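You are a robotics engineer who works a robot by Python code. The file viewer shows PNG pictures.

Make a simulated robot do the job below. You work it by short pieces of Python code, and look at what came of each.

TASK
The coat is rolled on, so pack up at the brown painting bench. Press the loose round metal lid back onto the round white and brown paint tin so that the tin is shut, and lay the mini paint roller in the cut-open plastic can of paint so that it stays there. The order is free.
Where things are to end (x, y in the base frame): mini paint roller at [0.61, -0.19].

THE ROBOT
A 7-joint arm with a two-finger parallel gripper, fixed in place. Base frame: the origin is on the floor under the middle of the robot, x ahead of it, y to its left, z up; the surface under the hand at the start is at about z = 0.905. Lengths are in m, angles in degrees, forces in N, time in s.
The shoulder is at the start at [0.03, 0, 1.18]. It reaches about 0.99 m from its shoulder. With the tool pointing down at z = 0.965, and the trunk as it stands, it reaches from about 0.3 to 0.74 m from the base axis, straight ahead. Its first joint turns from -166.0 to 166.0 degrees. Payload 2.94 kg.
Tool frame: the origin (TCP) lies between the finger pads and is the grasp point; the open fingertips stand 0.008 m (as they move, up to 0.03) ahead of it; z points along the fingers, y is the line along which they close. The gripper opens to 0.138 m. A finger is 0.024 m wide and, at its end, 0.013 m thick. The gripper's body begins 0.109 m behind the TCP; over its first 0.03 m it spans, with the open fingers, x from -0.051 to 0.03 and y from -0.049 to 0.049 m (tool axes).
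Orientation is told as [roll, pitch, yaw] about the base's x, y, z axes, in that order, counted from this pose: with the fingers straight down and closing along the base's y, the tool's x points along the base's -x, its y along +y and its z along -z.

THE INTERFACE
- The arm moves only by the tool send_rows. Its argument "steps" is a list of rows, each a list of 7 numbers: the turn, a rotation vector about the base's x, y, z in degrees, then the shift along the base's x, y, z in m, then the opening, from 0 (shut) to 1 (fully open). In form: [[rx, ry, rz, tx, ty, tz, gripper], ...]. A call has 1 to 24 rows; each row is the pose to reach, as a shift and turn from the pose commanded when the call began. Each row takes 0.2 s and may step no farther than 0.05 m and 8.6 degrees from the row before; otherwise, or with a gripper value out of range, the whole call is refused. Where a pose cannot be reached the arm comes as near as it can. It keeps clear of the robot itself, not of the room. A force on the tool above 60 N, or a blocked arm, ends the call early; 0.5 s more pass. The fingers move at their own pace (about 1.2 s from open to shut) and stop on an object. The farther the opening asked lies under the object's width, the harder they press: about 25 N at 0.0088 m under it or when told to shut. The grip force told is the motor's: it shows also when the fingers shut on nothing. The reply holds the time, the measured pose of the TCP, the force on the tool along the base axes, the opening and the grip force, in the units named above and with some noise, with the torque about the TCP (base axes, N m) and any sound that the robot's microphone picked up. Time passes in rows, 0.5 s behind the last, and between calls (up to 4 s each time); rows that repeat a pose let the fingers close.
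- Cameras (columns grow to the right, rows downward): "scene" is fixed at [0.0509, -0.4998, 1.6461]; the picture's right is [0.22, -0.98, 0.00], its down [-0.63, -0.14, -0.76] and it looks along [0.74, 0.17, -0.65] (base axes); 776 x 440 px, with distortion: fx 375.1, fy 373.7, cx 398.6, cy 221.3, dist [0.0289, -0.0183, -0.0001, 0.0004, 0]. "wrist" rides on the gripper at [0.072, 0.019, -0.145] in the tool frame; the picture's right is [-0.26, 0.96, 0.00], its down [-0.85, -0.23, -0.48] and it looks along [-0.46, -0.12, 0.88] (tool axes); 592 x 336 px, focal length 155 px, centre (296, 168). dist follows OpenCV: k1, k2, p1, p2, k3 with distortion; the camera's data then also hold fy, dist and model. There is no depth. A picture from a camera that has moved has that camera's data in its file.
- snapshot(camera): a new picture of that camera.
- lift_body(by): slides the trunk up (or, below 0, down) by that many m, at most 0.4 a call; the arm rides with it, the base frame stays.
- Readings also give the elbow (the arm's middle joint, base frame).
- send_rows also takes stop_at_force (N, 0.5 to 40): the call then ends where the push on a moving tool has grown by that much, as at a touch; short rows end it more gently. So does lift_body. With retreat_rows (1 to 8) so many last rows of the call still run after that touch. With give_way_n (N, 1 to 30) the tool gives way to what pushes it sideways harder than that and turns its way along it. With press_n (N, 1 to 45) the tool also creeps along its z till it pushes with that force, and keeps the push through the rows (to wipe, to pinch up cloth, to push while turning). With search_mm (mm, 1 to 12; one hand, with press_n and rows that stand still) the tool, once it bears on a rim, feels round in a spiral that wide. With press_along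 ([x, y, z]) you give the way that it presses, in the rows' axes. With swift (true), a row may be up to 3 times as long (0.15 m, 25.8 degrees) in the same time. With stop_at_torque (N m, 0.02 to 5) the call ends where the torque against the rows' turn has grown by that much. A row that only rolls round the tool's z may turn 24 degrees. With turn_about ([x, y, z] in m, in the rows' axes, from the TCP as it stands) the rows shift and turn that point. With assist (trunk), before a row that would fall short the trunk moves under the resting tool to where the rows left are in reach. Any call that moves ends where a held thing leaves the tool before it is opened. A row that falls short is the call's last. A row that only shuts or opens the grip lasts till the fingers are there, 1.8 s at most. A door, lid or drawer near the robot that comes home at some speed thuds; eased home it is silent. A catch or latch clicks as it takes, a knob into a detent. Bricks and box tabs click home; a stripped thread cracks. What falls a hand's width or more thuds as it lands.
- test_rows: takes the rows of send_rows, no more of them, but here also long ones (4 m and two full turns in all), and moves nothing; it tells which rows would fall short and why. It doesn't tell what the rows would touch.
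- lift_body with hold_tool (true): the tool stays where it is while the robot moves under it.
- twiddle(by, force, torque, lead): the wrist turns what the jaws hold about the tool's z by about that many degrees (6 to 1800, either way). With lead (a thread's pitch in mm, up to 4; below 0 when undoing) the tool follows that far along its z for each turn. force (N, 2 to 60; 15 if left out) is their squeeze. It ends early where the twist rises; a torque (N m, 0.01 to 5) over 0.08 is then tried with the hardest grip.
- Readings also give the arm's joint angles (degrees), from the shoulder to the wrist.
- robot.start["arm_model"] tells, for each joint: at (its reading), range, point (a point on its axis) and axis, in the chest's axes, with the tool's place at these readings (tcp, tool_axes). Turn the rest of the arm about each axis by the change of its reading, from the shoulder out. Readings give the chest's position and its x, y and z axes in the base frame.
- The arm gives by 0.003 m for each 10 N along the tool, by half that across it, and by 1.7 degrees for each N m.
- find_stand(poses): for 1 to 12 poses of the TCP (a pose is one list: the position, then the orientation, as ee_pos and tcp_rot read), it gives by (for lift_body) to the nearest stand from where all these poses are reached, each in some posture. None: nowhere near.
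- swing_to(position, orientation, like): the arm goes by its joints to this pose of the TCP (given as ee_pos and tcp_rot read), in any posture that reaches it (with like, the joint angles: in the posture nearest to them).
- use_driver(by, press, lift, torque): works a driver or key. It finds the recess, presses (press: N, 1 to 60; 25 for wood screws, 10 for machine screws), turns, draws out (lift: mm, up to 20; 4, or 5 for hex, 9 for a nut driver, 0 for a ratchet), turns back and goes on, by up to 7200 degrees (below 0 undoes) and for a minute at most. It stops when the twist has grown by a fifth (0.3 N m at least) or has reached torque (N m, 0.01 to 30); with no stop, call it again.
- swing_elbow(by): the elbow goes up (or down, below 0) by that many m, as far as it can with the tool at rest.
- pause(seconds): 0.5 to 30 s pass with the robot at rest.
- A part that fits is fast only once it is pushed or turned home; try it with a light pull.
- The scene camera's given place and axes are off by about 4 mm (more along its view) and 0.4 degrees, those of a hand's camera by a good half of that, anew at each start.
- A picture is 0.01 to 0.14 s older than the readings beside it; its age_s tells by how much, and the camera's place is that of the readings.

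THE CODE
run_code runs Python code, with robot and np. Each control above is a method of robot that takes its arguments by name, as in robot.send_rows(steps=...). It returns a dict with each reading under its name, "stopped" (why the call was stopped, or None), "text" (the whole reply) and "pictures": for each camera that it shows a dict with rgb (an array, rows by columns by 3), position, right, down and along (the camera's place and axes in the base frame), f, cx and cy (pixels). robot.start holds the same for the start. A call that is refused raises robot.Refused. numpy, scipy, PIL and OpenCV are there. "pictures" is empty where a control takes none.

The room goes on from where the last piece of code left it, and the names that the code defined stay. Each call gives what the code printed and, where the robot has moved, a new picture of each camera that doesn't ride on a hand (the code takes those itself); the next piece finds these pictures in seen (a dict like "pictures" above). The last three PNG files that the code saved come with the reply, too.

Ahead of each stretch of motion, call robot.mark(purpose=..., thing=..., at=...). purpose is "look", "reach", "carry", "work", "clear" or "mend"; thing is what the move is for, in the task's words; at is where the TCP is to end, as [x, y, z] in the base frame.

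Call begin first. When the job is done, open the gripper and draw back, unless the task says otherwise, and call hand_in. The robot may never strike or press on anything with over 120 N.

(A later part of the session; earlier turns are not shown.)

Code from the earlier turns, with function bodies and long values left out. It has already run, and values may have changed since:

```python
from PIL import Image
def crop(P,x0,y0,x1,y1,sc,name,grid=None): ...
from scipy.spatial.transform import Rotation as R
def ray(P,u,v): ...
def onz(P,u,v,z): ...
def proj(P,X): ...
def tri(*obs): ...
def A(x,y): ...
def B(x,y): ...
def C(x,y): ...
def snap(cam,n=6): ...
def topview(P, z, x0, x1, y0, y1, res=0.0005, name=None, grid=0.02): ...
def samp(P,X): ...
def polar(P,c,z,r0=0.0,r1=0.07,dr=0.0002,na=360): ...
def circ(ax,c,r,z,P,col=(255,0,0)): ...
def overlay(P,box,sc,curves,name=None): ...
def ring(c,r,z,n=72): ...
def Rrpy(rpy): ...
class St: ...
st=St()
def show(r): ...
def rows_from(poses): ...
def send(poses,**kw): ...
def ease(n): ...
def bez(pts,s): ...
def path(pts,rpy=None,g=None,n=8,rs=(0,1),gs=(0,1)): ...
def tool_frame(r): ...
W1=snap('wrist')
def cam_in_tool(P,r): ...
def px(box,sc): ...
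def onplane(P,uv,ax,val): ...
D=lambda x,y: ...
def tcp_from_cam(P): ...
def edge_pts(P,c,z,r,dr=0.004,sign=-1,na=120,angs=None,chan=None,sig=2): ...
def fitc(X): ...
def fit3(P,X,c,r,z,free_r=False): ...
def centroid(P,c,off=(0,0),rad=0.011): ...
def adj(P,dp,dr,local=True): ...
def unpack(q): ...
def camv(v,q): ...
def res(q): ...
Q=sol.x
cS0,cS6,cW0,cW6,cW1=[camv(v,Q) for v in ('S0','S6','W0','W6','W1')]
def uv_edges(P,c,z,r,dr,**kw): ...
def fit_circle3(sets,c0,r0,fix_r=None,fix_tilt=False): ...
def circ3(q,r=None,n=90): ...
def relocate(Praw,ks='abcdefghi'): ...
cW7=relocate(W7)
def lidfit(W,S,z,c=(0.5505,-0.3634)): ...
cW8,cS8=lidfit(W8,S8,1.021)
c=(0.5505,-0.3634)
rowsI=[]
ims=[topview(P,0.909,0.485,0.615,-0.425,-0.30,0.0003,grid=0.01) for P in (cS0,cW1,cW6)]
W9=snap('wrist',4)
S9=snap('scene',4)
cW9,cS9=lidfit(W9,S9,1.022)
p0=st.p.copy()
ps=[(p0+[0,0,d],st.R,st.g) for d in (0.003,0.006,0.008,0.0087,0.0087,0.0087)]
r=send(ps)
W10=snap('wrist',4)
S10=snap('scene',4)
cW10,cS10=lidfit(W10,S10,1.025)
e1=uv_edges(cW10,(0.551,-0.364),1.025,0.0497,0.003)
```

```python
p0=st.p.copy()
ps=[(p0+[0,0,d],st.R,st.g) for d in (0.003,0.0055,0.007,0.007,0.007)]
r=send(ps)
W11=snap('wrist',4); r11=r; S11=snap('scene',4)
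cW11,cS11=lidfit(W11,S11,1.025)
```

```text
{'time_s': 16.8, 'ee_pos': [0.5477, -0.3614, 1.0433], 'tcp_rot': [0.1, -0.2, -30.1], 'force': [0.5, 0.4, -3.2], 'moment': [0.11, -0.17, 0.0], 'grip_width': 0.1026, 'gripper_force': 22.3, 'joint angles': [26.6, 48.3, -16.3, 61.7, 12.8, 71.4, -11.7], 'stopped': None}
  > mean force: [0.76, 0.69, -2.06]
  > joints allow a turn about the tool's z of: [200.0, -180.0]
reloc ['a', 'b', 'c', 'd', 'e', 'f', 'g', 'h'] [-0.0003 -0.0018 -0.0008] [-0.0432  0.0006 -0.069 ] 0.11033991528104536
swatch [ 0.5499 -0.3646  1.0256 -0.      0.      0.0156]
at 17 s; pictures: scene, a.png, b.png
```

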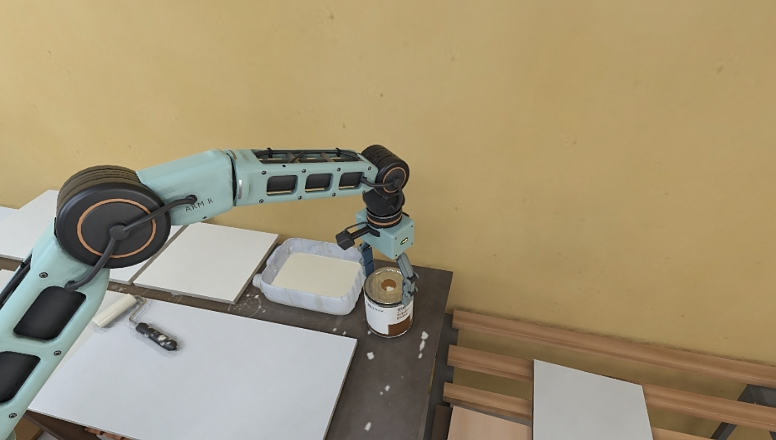

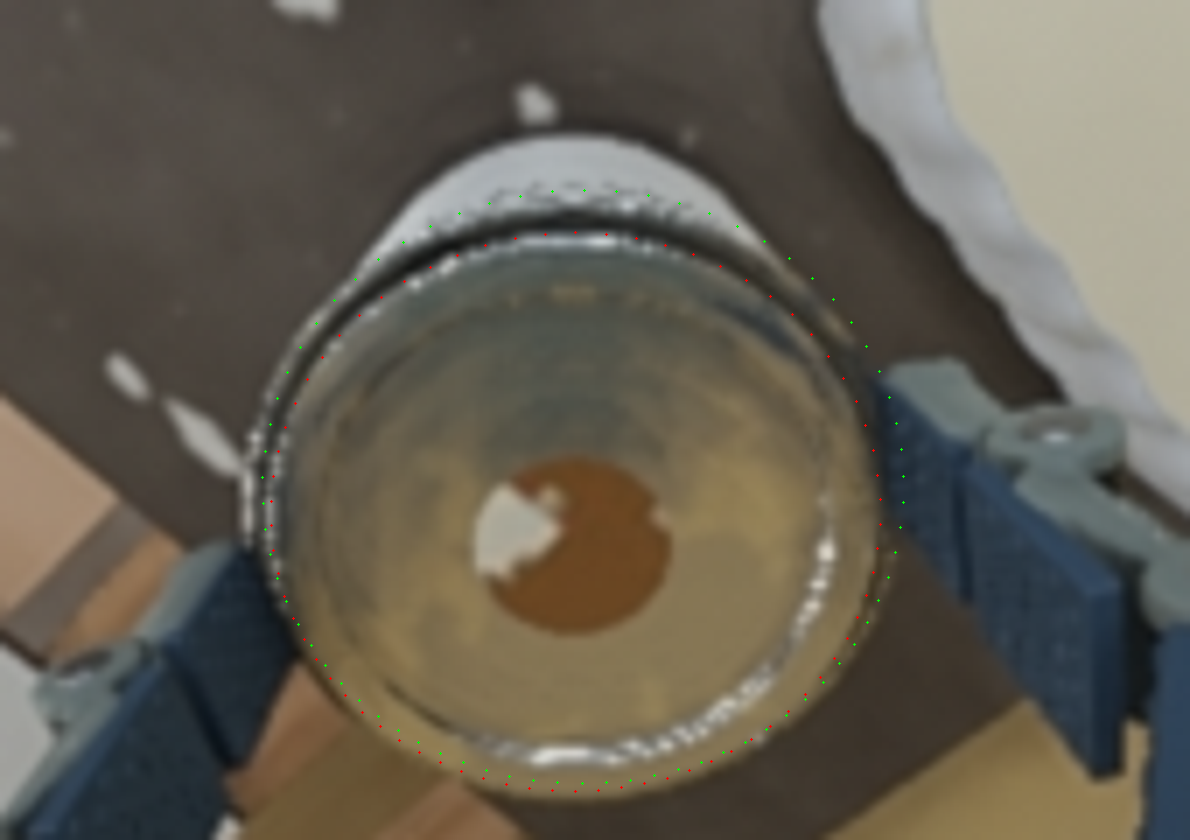

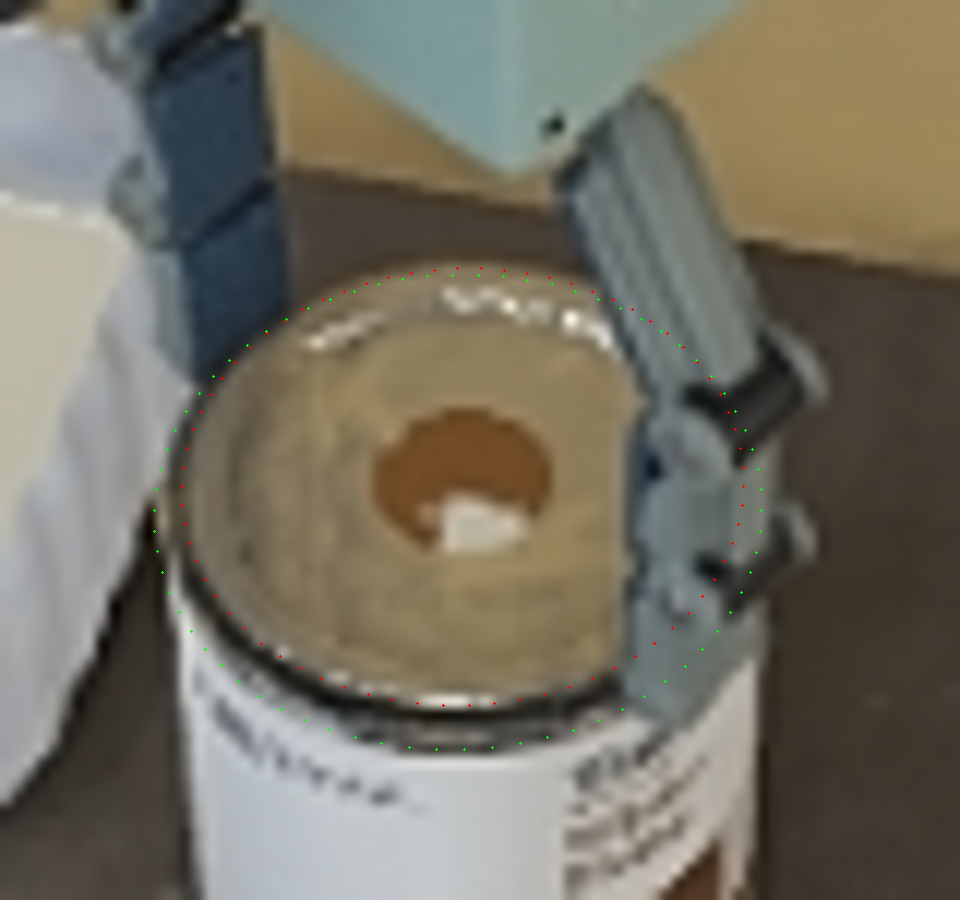

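```python
def Bc(x,y): return (cS0,)+B(x,y)[1:]
def Cc(x,y): return (cW0,)+C(x,y)[1:]
b1=px((390,0),8)
print('board corner',tri((cS0,)+A(636,596)[1:],Cc(537,253)))
print('handle end',tri(Bc(818,540),(cW0,*b1(133,300))))
print('handle spot',tri(Bc(714,472),(cW0,*b1(295,295))))
print('handle front',tri(Bc(540,380),(cW0,*b1(582,298))))
print('bend',tri(Bc(490,345),(cW0,*b1(688,303))))
print('bend2',tri(Bc(598,215),(cW0,*b1(650,515))))
print('roller end far',tri(Bc(507,195),(cW0,*b1(785,475))))
a=topview(cS0,0.94,0.33,0.49,0.02,0.29,0.00045,grid=0.02);b=topview(cW0,0.94,0.33,0.49,0.02,0.29,0.00045,grid=0.02)
Image.fromarray(np.hstack([a,b])).save('a.png')
def can_views(z):
    return [topview(P,z,0.49,0.73,-0.32,-0.01,0.0005) for P in (cS0,cW0,cW6,cW1)]
v=can_views(0.978)
Image.fromarray(np.vstack([np.hstack(v[:2]),np.hstack(v[2:])])).save('b.png')
crop(W11,0,0,592,336,2,'c.png')
```

```text
board corner (array([ 0.4728, -0.3114,  0.9193]), [0.0001, 0.0001])
handle end (array([0.3664, 0.0488, 0.9333]), [0.0016, 0.0016])
handle spot (array([0.3767, 0.0877, 0.9404]), [0.0006, 0.0006])
handle front (array([0.3976, 0.17  , 0.932 ]), [0.0003, 0.0003])
bend (array([0.4065, 0.1982, 0.9305]), [0.0015, 0.0015])
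bend2 (array([0.4574, 0.1999, 0.9318]), [0.0012, 0.0012])
roller end far (array([0.4564, 0.2322, 0.9349]), [0.001, 0.001])
at 17 s; pictures: a.png, b.png, c.png
```

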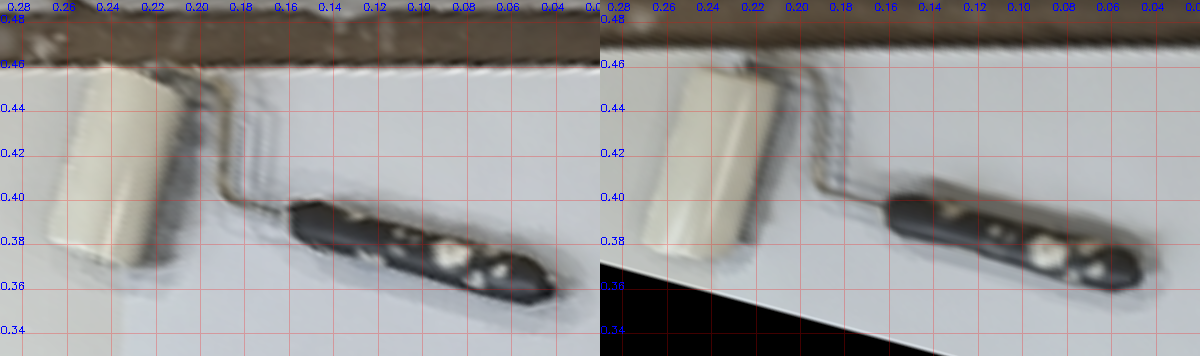

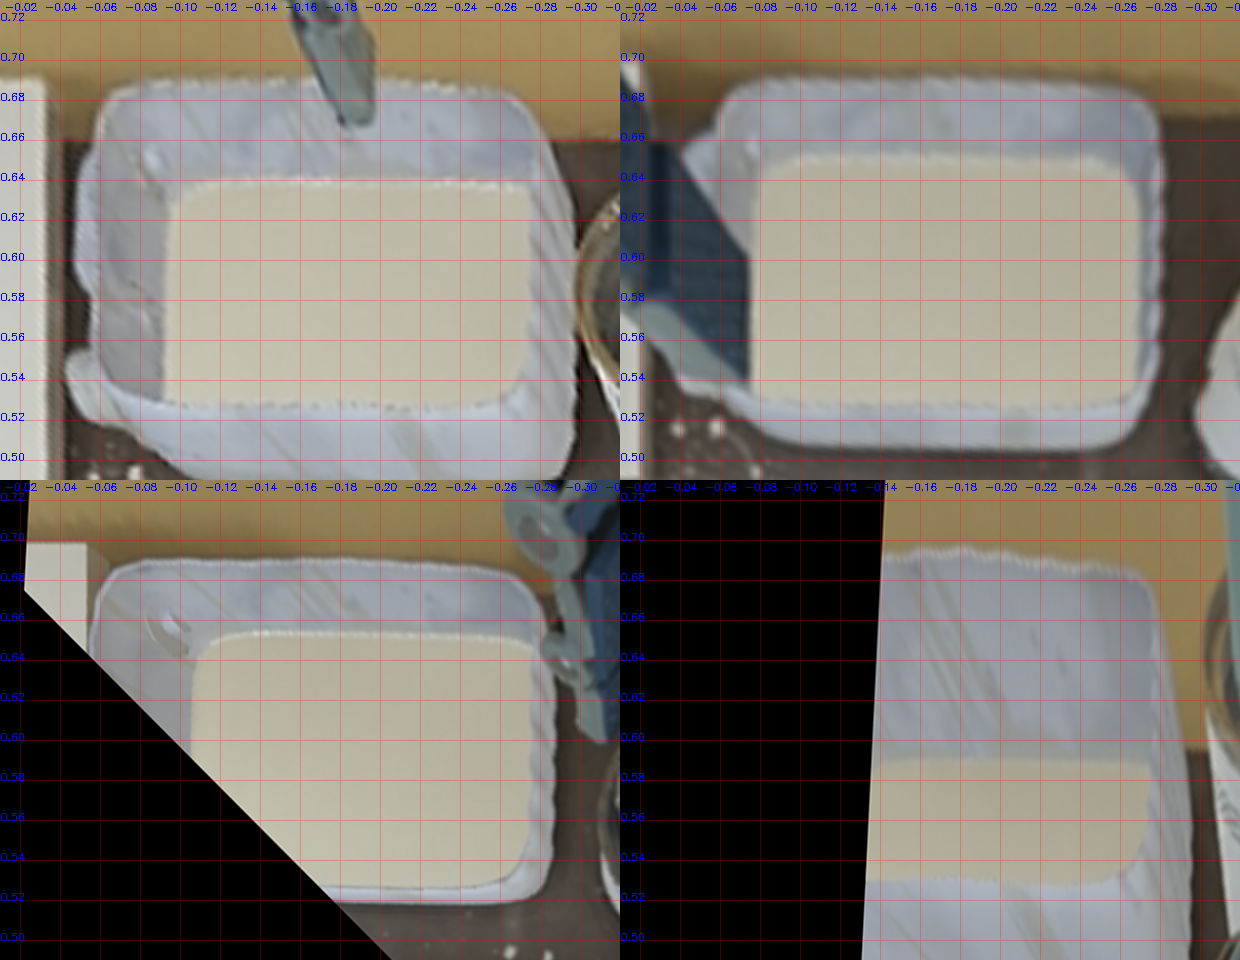

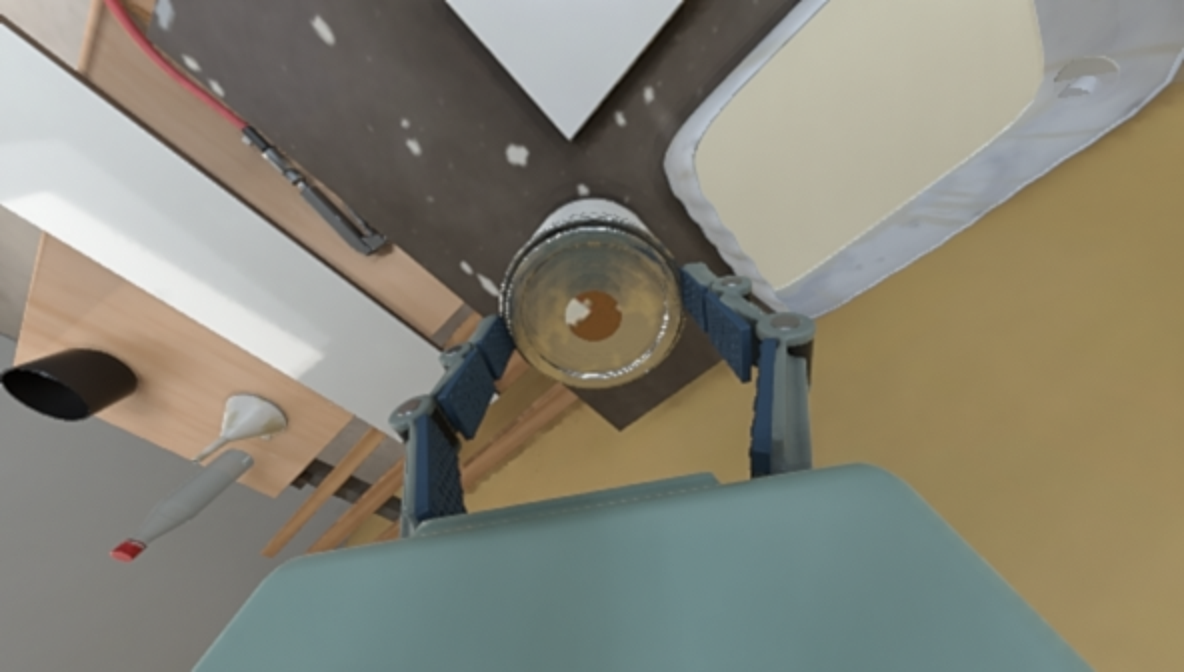

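```python
st.p=np.array([0.5478,-0.3618,1.045]); st.R=Rrpy([0,0,-30])
robot.mark(purpose='clear',thing='round metal lid',at=[0.546,-0.358,1.09])
p0=st.p.copy()
ps=[(p0,st.R,0.120/0.138),(p0+[0,0,0.008],st.R,0.122/0.138),(p0+[0,0.001,0.026],st.R,0.122/0.138),(p0+[-0.002,0.004,0.045],st.R,0.122/0.138)]
r=send(ps)
W12=snap('wrist',4); S12=snap('scene',4)
ps=path([[0.53,-0.28,1.15],[0.40,0.11,1.13],[0.389,0.136,1.02]],[0,0,75.7],0.06/0.138,n=18,rs=(0.0,0.95),gs=(0.2,0.8))
print(robot.test_rows(steps=rows_from(ps))['text'])
robot.mark(purpose='reach',thing='mini paint roller',at=[0.389,0.136,0.952])
r=send(ps); r13=r
W13=snap('wrist',4); S13=snap('scene',4)
crop(W13,0,0,592,336,2,'a.png')
crop(S13,350,255,425,345,10,'b.png')
s,w,_,_,_=unpack(Q)
def cw(P): return adj(P,w[:3],w[3:])
def cs(P): return adj(P,s[:3],s[3:])
a=topview(cw(W13),0.933,0.33,0.49,0.02,0.29,0.0003,grid=0.01,name='c.png')
```

```text
{'time_s': 18.7, 'ee_pos': [0.5466, -0.3575, 1.0897], 'tcp_rot': [0.0, -0.4, -29.9], 'force': [-0.1, 0.0, 0.1], 'moment': [-0.03, 0.02, 0.01], 'grip_width': 0.1223, 'gripper_force': 0.0, 'joint angles': [26.4, 45.6, -16.6, 58.9, 12.1, 76.7, -10.9], 'stopped': None}
  > joints allow a turn about the tool's z of: [200.0, -180.0]
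every row is in reach
{'time_s': 22.7, 'ee_pos': [0.3889, 0.1363, 1.0185], 'tcp_rot': [0.1, 0.0, 75.6], 'force': [0.4, -0.4, 0.1], 'moment': [0.01, 0.02, 0.0], 'grip_width': 0.0601, 'gripper_force': 0.2, 'joint angles': [-8.3, 14.2, 13.8, 122.8, -4.8, 43.6, -50.3], 'stopped': None}
  > joints allow a turn about the tool's z of: [280.0, -170.0]
at 23 s; pictures: scene, a.png, b.png, c.png
```

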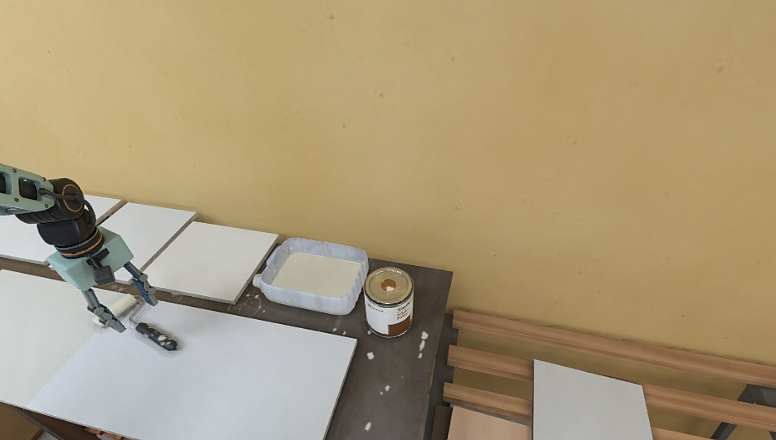

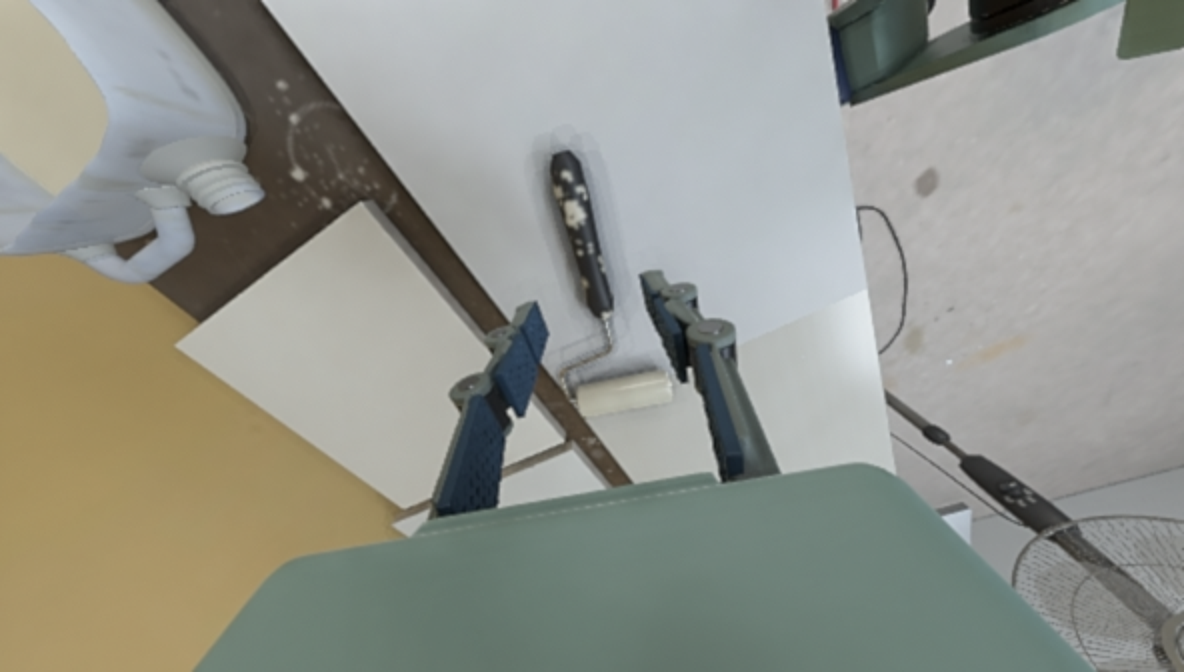

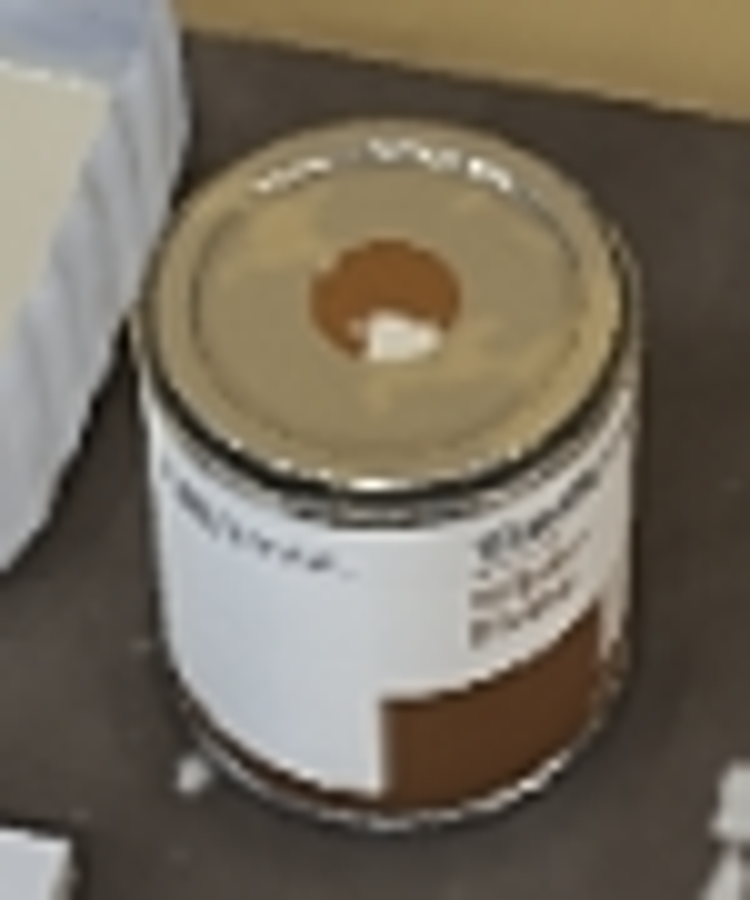

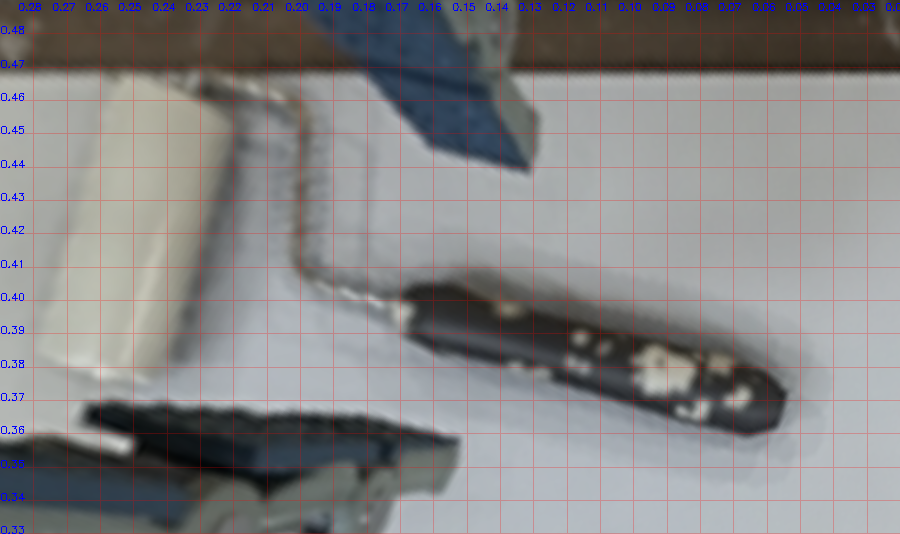

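```python
ps=path([[0.389,0.136,0.9525]],g=0.045/0.138,n=5)
ps+=[(ps[-1][0],ps[-1][1],0.008/0.138)]
r=send(ps); r14=r
W14=snap('wrist',4); S14=snap('scene',4)
crop(W14,200,30,400,230,5,'a.png')
crop(S14,60,250,220,380,7,'b.png')
```

```text
{'time_s': 24.8, 'ee_pos': [0.3898, 0.1345, 0.9515], 'tcp_rot': [0.0, 0.0, 75.7], 'force': [0.2, 0.4, 0.0], 'moment': [-0.02, 0.01, 0.0], 'grip_width': 0.0205, 'gripper_force': 24.7, 'joint angles': [-10.0, 22.6, 12.1, 125.5, -8.5, 32.6, -47.2], 'stopped': None}
  > joints allow a turn about the tool's z of: [280.0, -170.0]
at 25 s; pictures: scene, a.png, b.png
```

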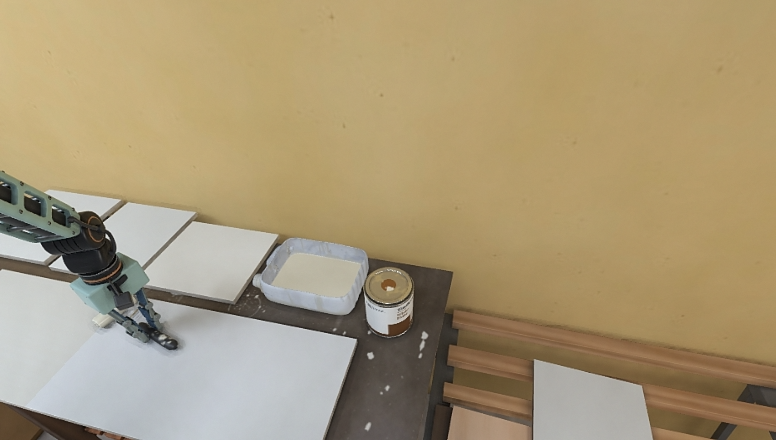

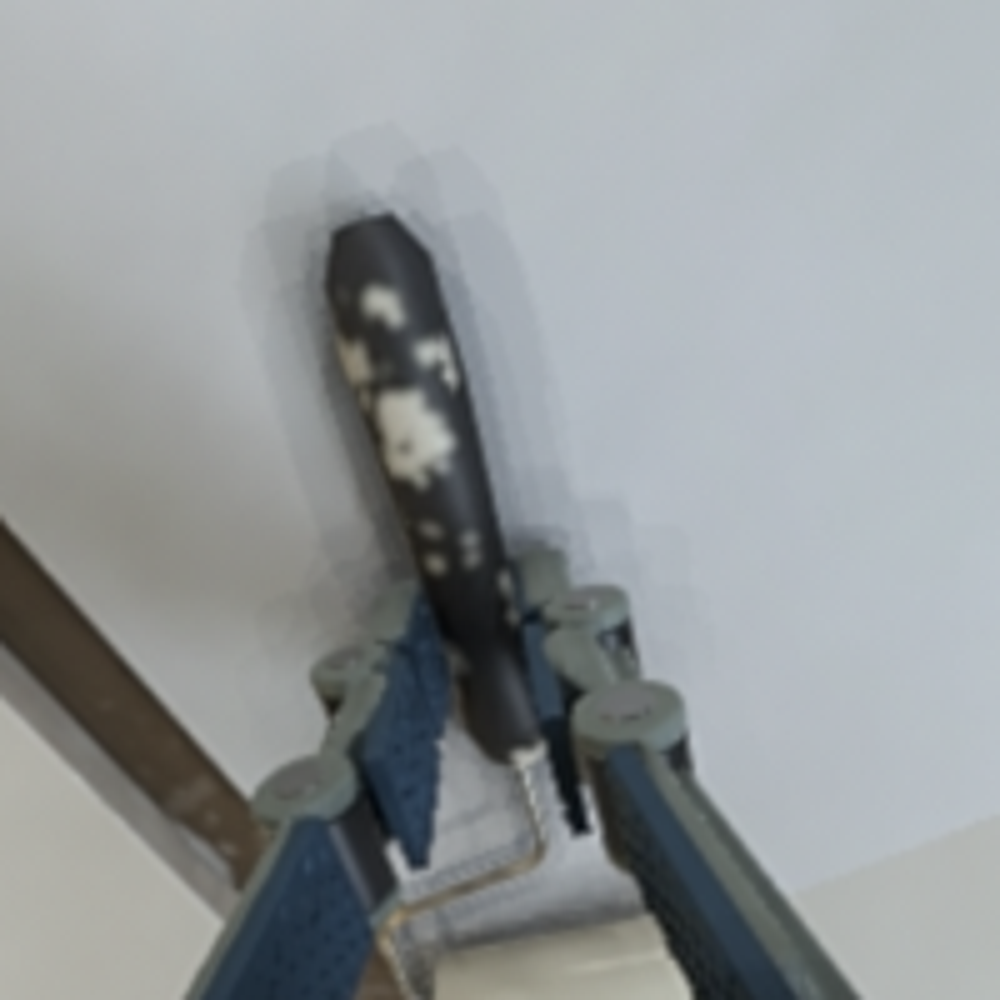

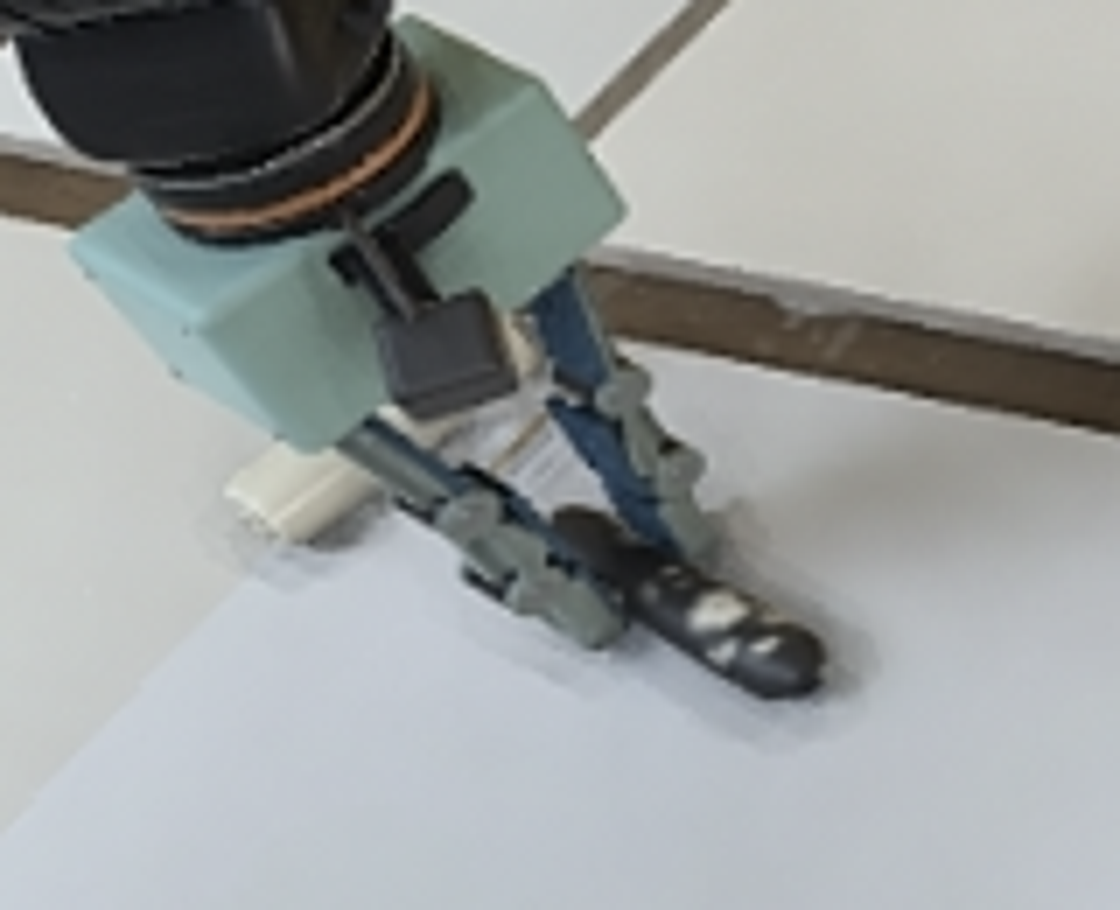

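```python
Rg=st.R; pg=st.p.copy()
head_l=Rg.inv().apply(np.array([0.4195,0.249,0.9355])-[0.389,0.136,0.952])
Rp=R.from_rotvec([-23,0,0],degrees=True)*Rrpy([0,0,90])
ps=path([[0.389,0.136,1.12],[0.56,-0.17,1.19],[0.607,-0.211,1.08]],Rp,n=18,rs=(0.15,0.95))
for p,Rr,g in ps: print(p,p+Rr.apply(head_l)-[0,0,0.0165])
t=robot.test_rows(steps=rows_from(ps))['text'];print(t)
assert 'every row' in t
robot.mark(purpose='carry',thing='mini paint roller',at=[0.607,-0.211,0.987])
r=send(ps); r15=r
W15=snap('wrist',4); S15=snap('scene',4)
crop(W15,120,0,480,250,3,'a.png')
crop(S15,230,170,430,345,6,'b.png')
topview(cw(W15),0.978,0.49,0.73,-0.34,-0.01,0.0004,name='c.png',grid=0.02);
```

```text
[0.3893 0.1354 0.9654] [0.4198 0.2484 0.9324]
[0.391  0.1324 0.9834] [0.4215 0.2454 0.9504]
[0.395  0.1252 1.0051] [0.4255 0.2382 0.9721]
[0.4021 0.1128 1.0283] [0.4322 0.2258 0.9947]
[0.4122 0.0949 1.051 ] [0.4402 0.2079 1.014 ]
[0.4252 0.0723 1.072 ] [0.4508 0.1851 1.0311]
[0.4404 0.046  1.0903] [0.4635 0.1584 1.0454]
[0.4573 0.017  1.1056] [0.4778 0.1288 1.0566]
[ 0.4753 -0.0136  1.1176] [0.4931 0.0973 1.0644]
[ 0.4941 -0.045   1.1263] [0.5092 0.0649 1.069 ]
[ 0.513  -0.0761  1.1315] [0.5256 0.0325 1.0702]
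[ 0.5318 -0.1063  1.133 ] [0.5418 0.001  1.068 ]
[ 0.5497 -0.1343  1.1309] [ 0.5574 -0.0285  1.0623]
[ 0.5664 -0.1594  1.125 ] [ 0.572  -0.0551  1.0532]
[ 0.5812 -0.1803  1.1155] [ 0.5848 -0.0774  1.041 ]
[ 0.5931 -0.1959  1.1034] [ 0.5952 -0.0943  1.0266]
[ 0.6018 -0.2059  1.0906] [ 0.6034 -0.1046  1.0132]
[ 0.607 -0.211  1.08 ] [ 0.6086 -0.1097  1.0026]
every row is in reach
{'time_s': 28.9, 'ee_pos': [0.6047, -0.2115, 1.081], 'tcp_rot': [-0.1, 23.1, 90.0], 'force': [-0.7, -0.3, -0.5], 'moment': [0.0, -0.01, -0.04], 'grip_width': 0.0205, 'gripper_force': 25.2, 'joint angles': [11.2, 38.4, 1.5, 75.4, -26.4, 64.3, -88.9], 'stopped': None}
  > joints allow a turn about the tool's z of: [310.0, -90.0]
at 29 s; pictures: scene, a.png, b.png, c.png
```

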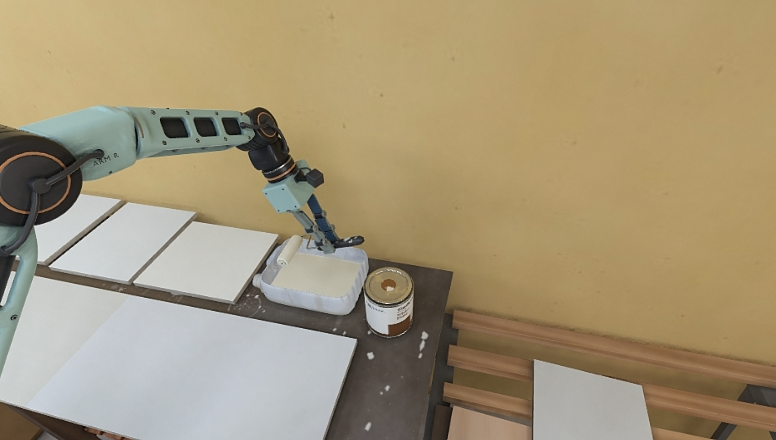

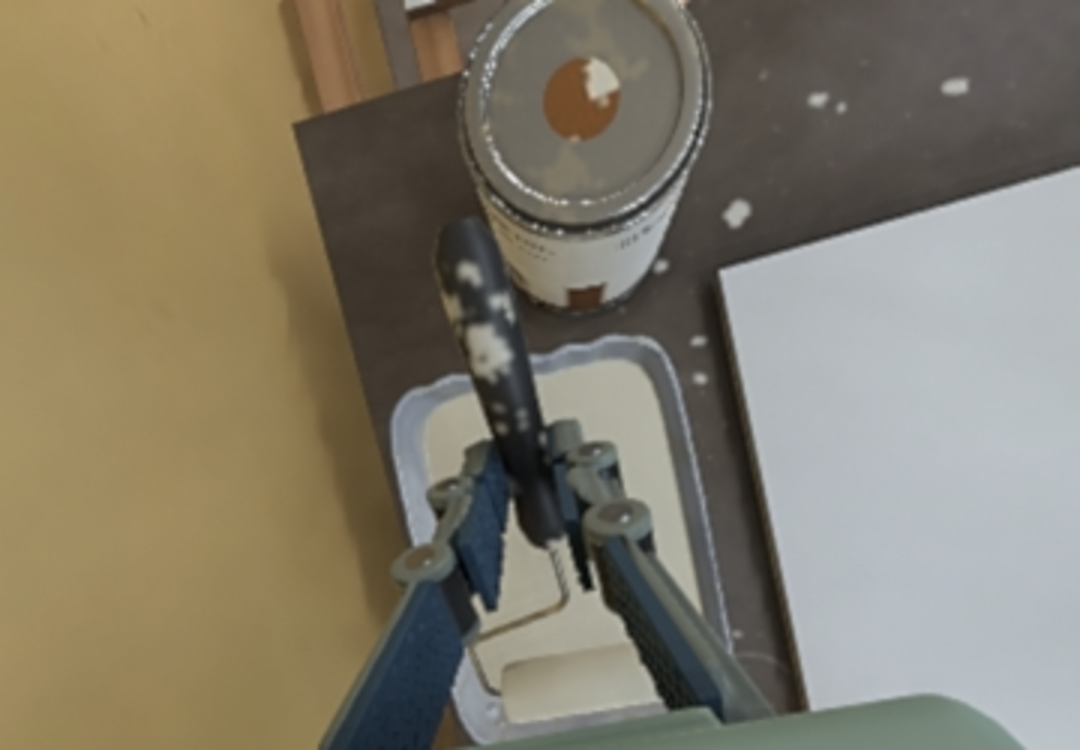

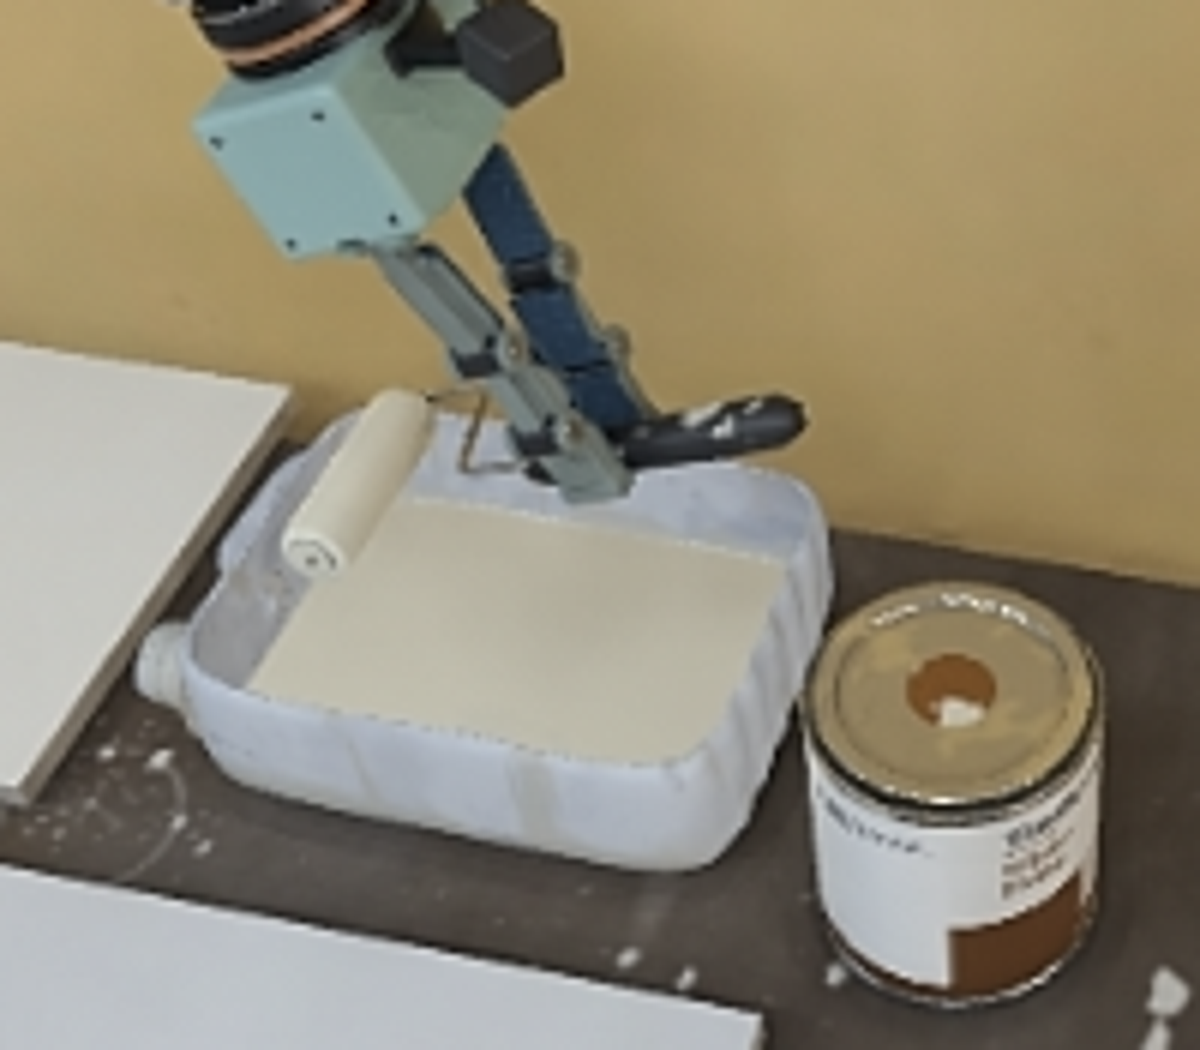

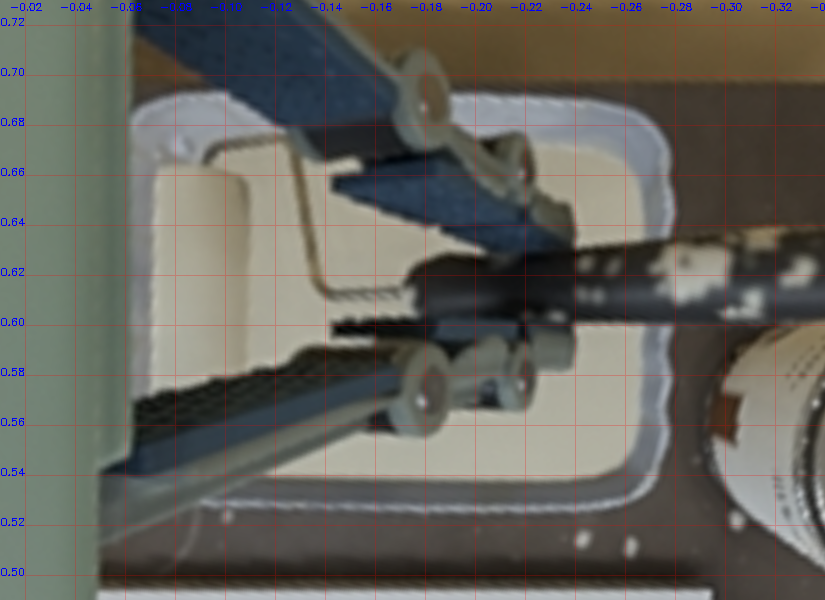

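```python
cW15=relocate(W15);cS15=cs(S15)
ws=px((120,0),3);ss=px((230,170),6)
print('bend',tri((cS15,*ss(464,468)),(cW15,*ws(566,600))))
print('end',tri((cS15,*ss(803,412)),(cW15,*ws(462,222))))
print('axle',tri((cS15,*ss(428,400)),(cW15,*ws(497,692))))
for x in (0.562,0.566):
    print('head near end',onplane(cS15,ss(314,559),0,x))
print('pred head',st.p+st.R.apply(head_l))
print('pred end',st.p+st.R.apply(Rg.inv().apply(np.array([0.368,0.053,0.930])-[0.389,0.136,0.952])))
rim=np.array([[x,-0.2775,0.978] for x in np.arange(0.55,0.67,0.004)])
overlay(cS0,(320,235,385,320),12,[(rim,(255,0,0))],'a.png');
```

```text
reloc ['a', 'b', 'd', 'e', 'f', 'i'] [-0.0022 -0.0011 -0.0003] [ 0.0404  0.0464 -0.0402] 0.056789443163665965
bend (array([ 0.604 , -0.1595,  1.0391]), [0.0002, 0.0002])
end (array([ 0.603 , -0.2972,  1.0958]), [0.0018, 0.0018])
axle (array([ 0.6486, -0.1207,  1.0273]), [0.0023, 0.0023])
head near end [ 0.562  -0.1145  1.0218]
head near end [ 0.566  -0.1114  1.0169]
pred head [ 0.6086 -0.1097  1.0191]
pred end [ 0.6072 -0.2984  1.0932]
at 29 s; pictures: a.png
```

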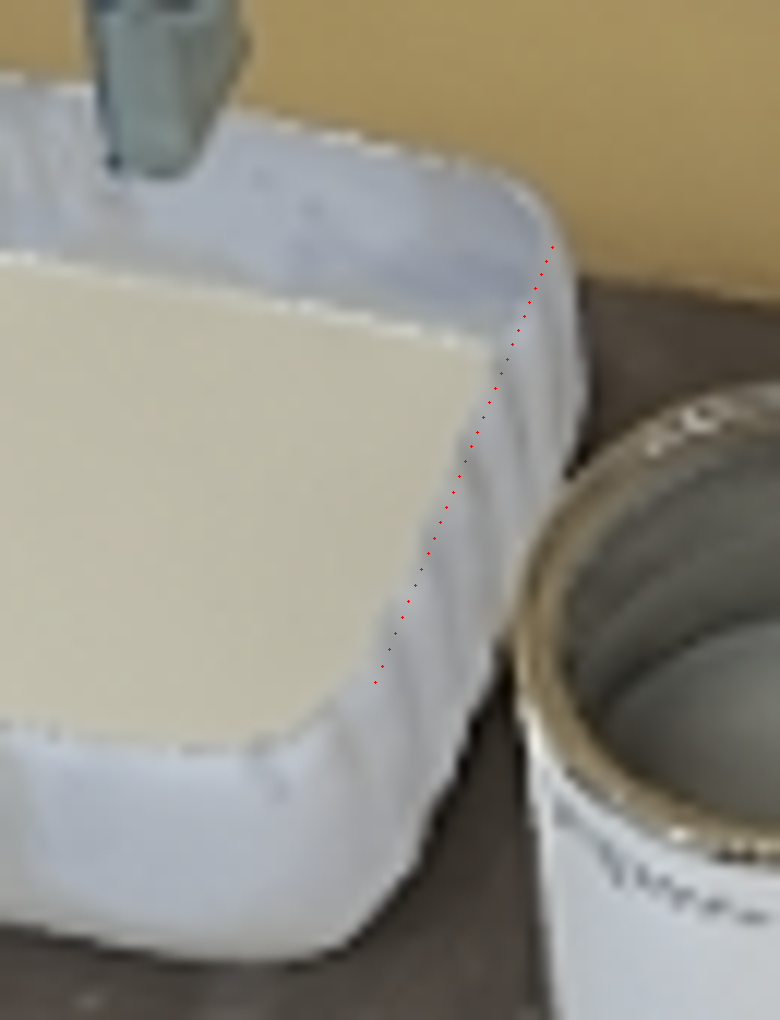

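```python
Rp2=R.from_rotvec([-24,0,0],degrees=True)*Rrpy([0,0,90])
robot.mark(purpose='carry',thing='mini paint roller',at=[0.611,-0.216,0.988])
r=send(path([[0.611,-0.216,1.009]],Rp2,n=5))
p0=st.p.copy()
ps=[(p0+[0,0,-d],st.R,st.g) for d in (0.003,0.006,0.009,0.012,0.0145,0.017,0.019,0.021,0.023,0.025,0.027,0.029)]
r=send(ps,stop_at_force=2.5); r16=r
W16=snap('wrist',4); S16=snap('scene',4)
crop(W16,120,0,480,250,3,'a.png')
crop(S16,230,170,430,345,6,'b.png')
```

```text
{'time_s': 30.3, 'ee_pos': [0.6107, -0.2164, 1.0084], 'tcp_rot': [0.0, 24.2, 89.9], 'force': [0.2, -0.8, -0.5], 'moment': [0.02, 0.04, -0.02], 'grip_width': 0.0205, 'gripper_force': 24.5, 'joint angles': [10.2, 44.1, -0.1, 78.0, -28.8, 56.8, -84.3], 'stopped': None}
  > joints allow a turn about the tool's z of: [310.0, -100.0]
{'time_s': 33.1, 'ee_pos': [0.6106, -0.2158, 0.9848], 'tcp_rot': [0.0, 24.2, 89.9], 'force': [0.5, 0.4, 0.6], 'moment': [-0.06, 0.01, 0.01], 'grip_width': 0.0205, 'gripper_force': 24.8, 'joint angles': [9.9, 46.1, -0.4, 78.6, -29.3, 54.5, -82.9], 'stopped': "stopped in row 11: the force on the tool changed by as much as was asked; the commanded pose now lies on the row's line, as far along as the tool got"}
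  > joints allow a turn about the tool's z of: [300.0, -100.0]
  > stopped in row 11: the force on the tool changed by as much as was asked; the commanded pose now lies on the row's line, as far along as the tool got
at 33 s; pictures: scene, a.png, b.png
```

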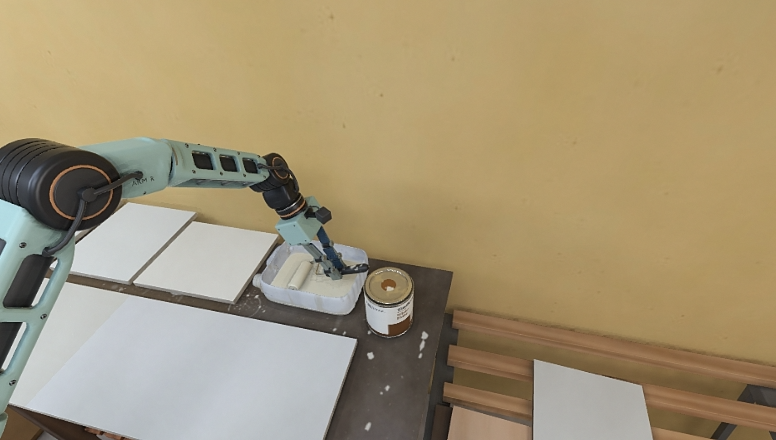

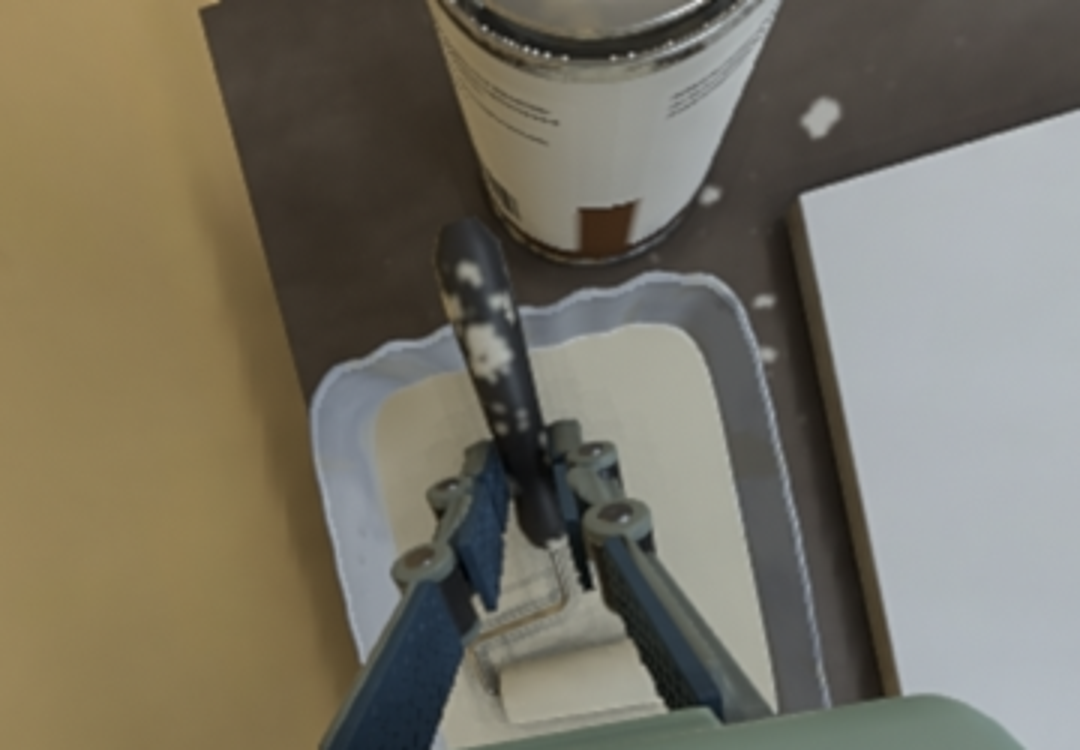

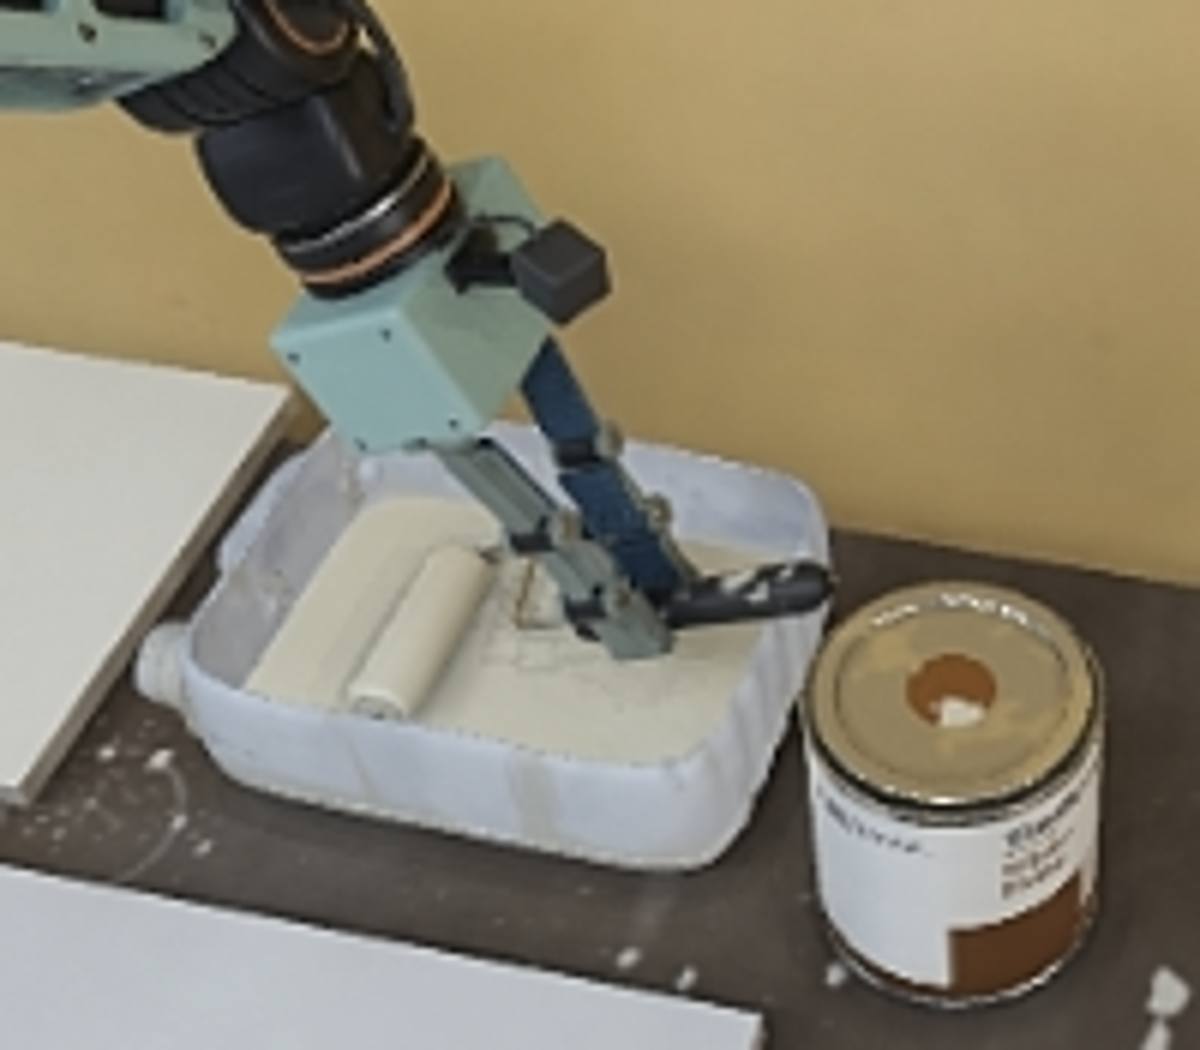

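```python
st.p=np.array([0.611,-0.216,0.985]); st.R=Rp2
p0=st.p.copy()
robot.mark(purpose='clear',thing='mini paint roller',at=[0.55,-0.17,1.16])
ps=[(p0,st.R,0.035/0.138)]
st.g=0.035/0.138
ps+=path([p0+[0,0.025,0.065],[0.60,-0.18,1.11],[0.55,-0.17,1.16]],R.from_rotvec([-10,0,0],degrees=True)*Rrpy([0,0,85]),g=0.10/0.138,n=9,rs=(0.3,1),gs=(0,0.9))
r=send(ps); r17=r
W17=snap('wrist',4); S17=snap('scene',4)
crop(W17,120,0,480,250,3,'a.png')
crop(S17,230,170,430,345,6,'b.png')
```

```text
{'time_s': 36.0, 'ee_pos': [0.5509, -0.1711, 1.1618], 'tcp_rot': [-0.8, 9.8, 84.7], 'force': [0.1, -0.2, -0.1], 'moment': [-0.03, 0.01, 0.0], 'grip_width': 0.1003, 'gripper_force': 0.2, 'joint angles': [17.8, 26.1, 6.3, 79.3, -13.0, 73.1, -93.3], 'stopped': None}
  > joints allow a turn about the tool's z of: [310.0, -90.0]
at 36 s; pictures: scene, a.png, b.png
```

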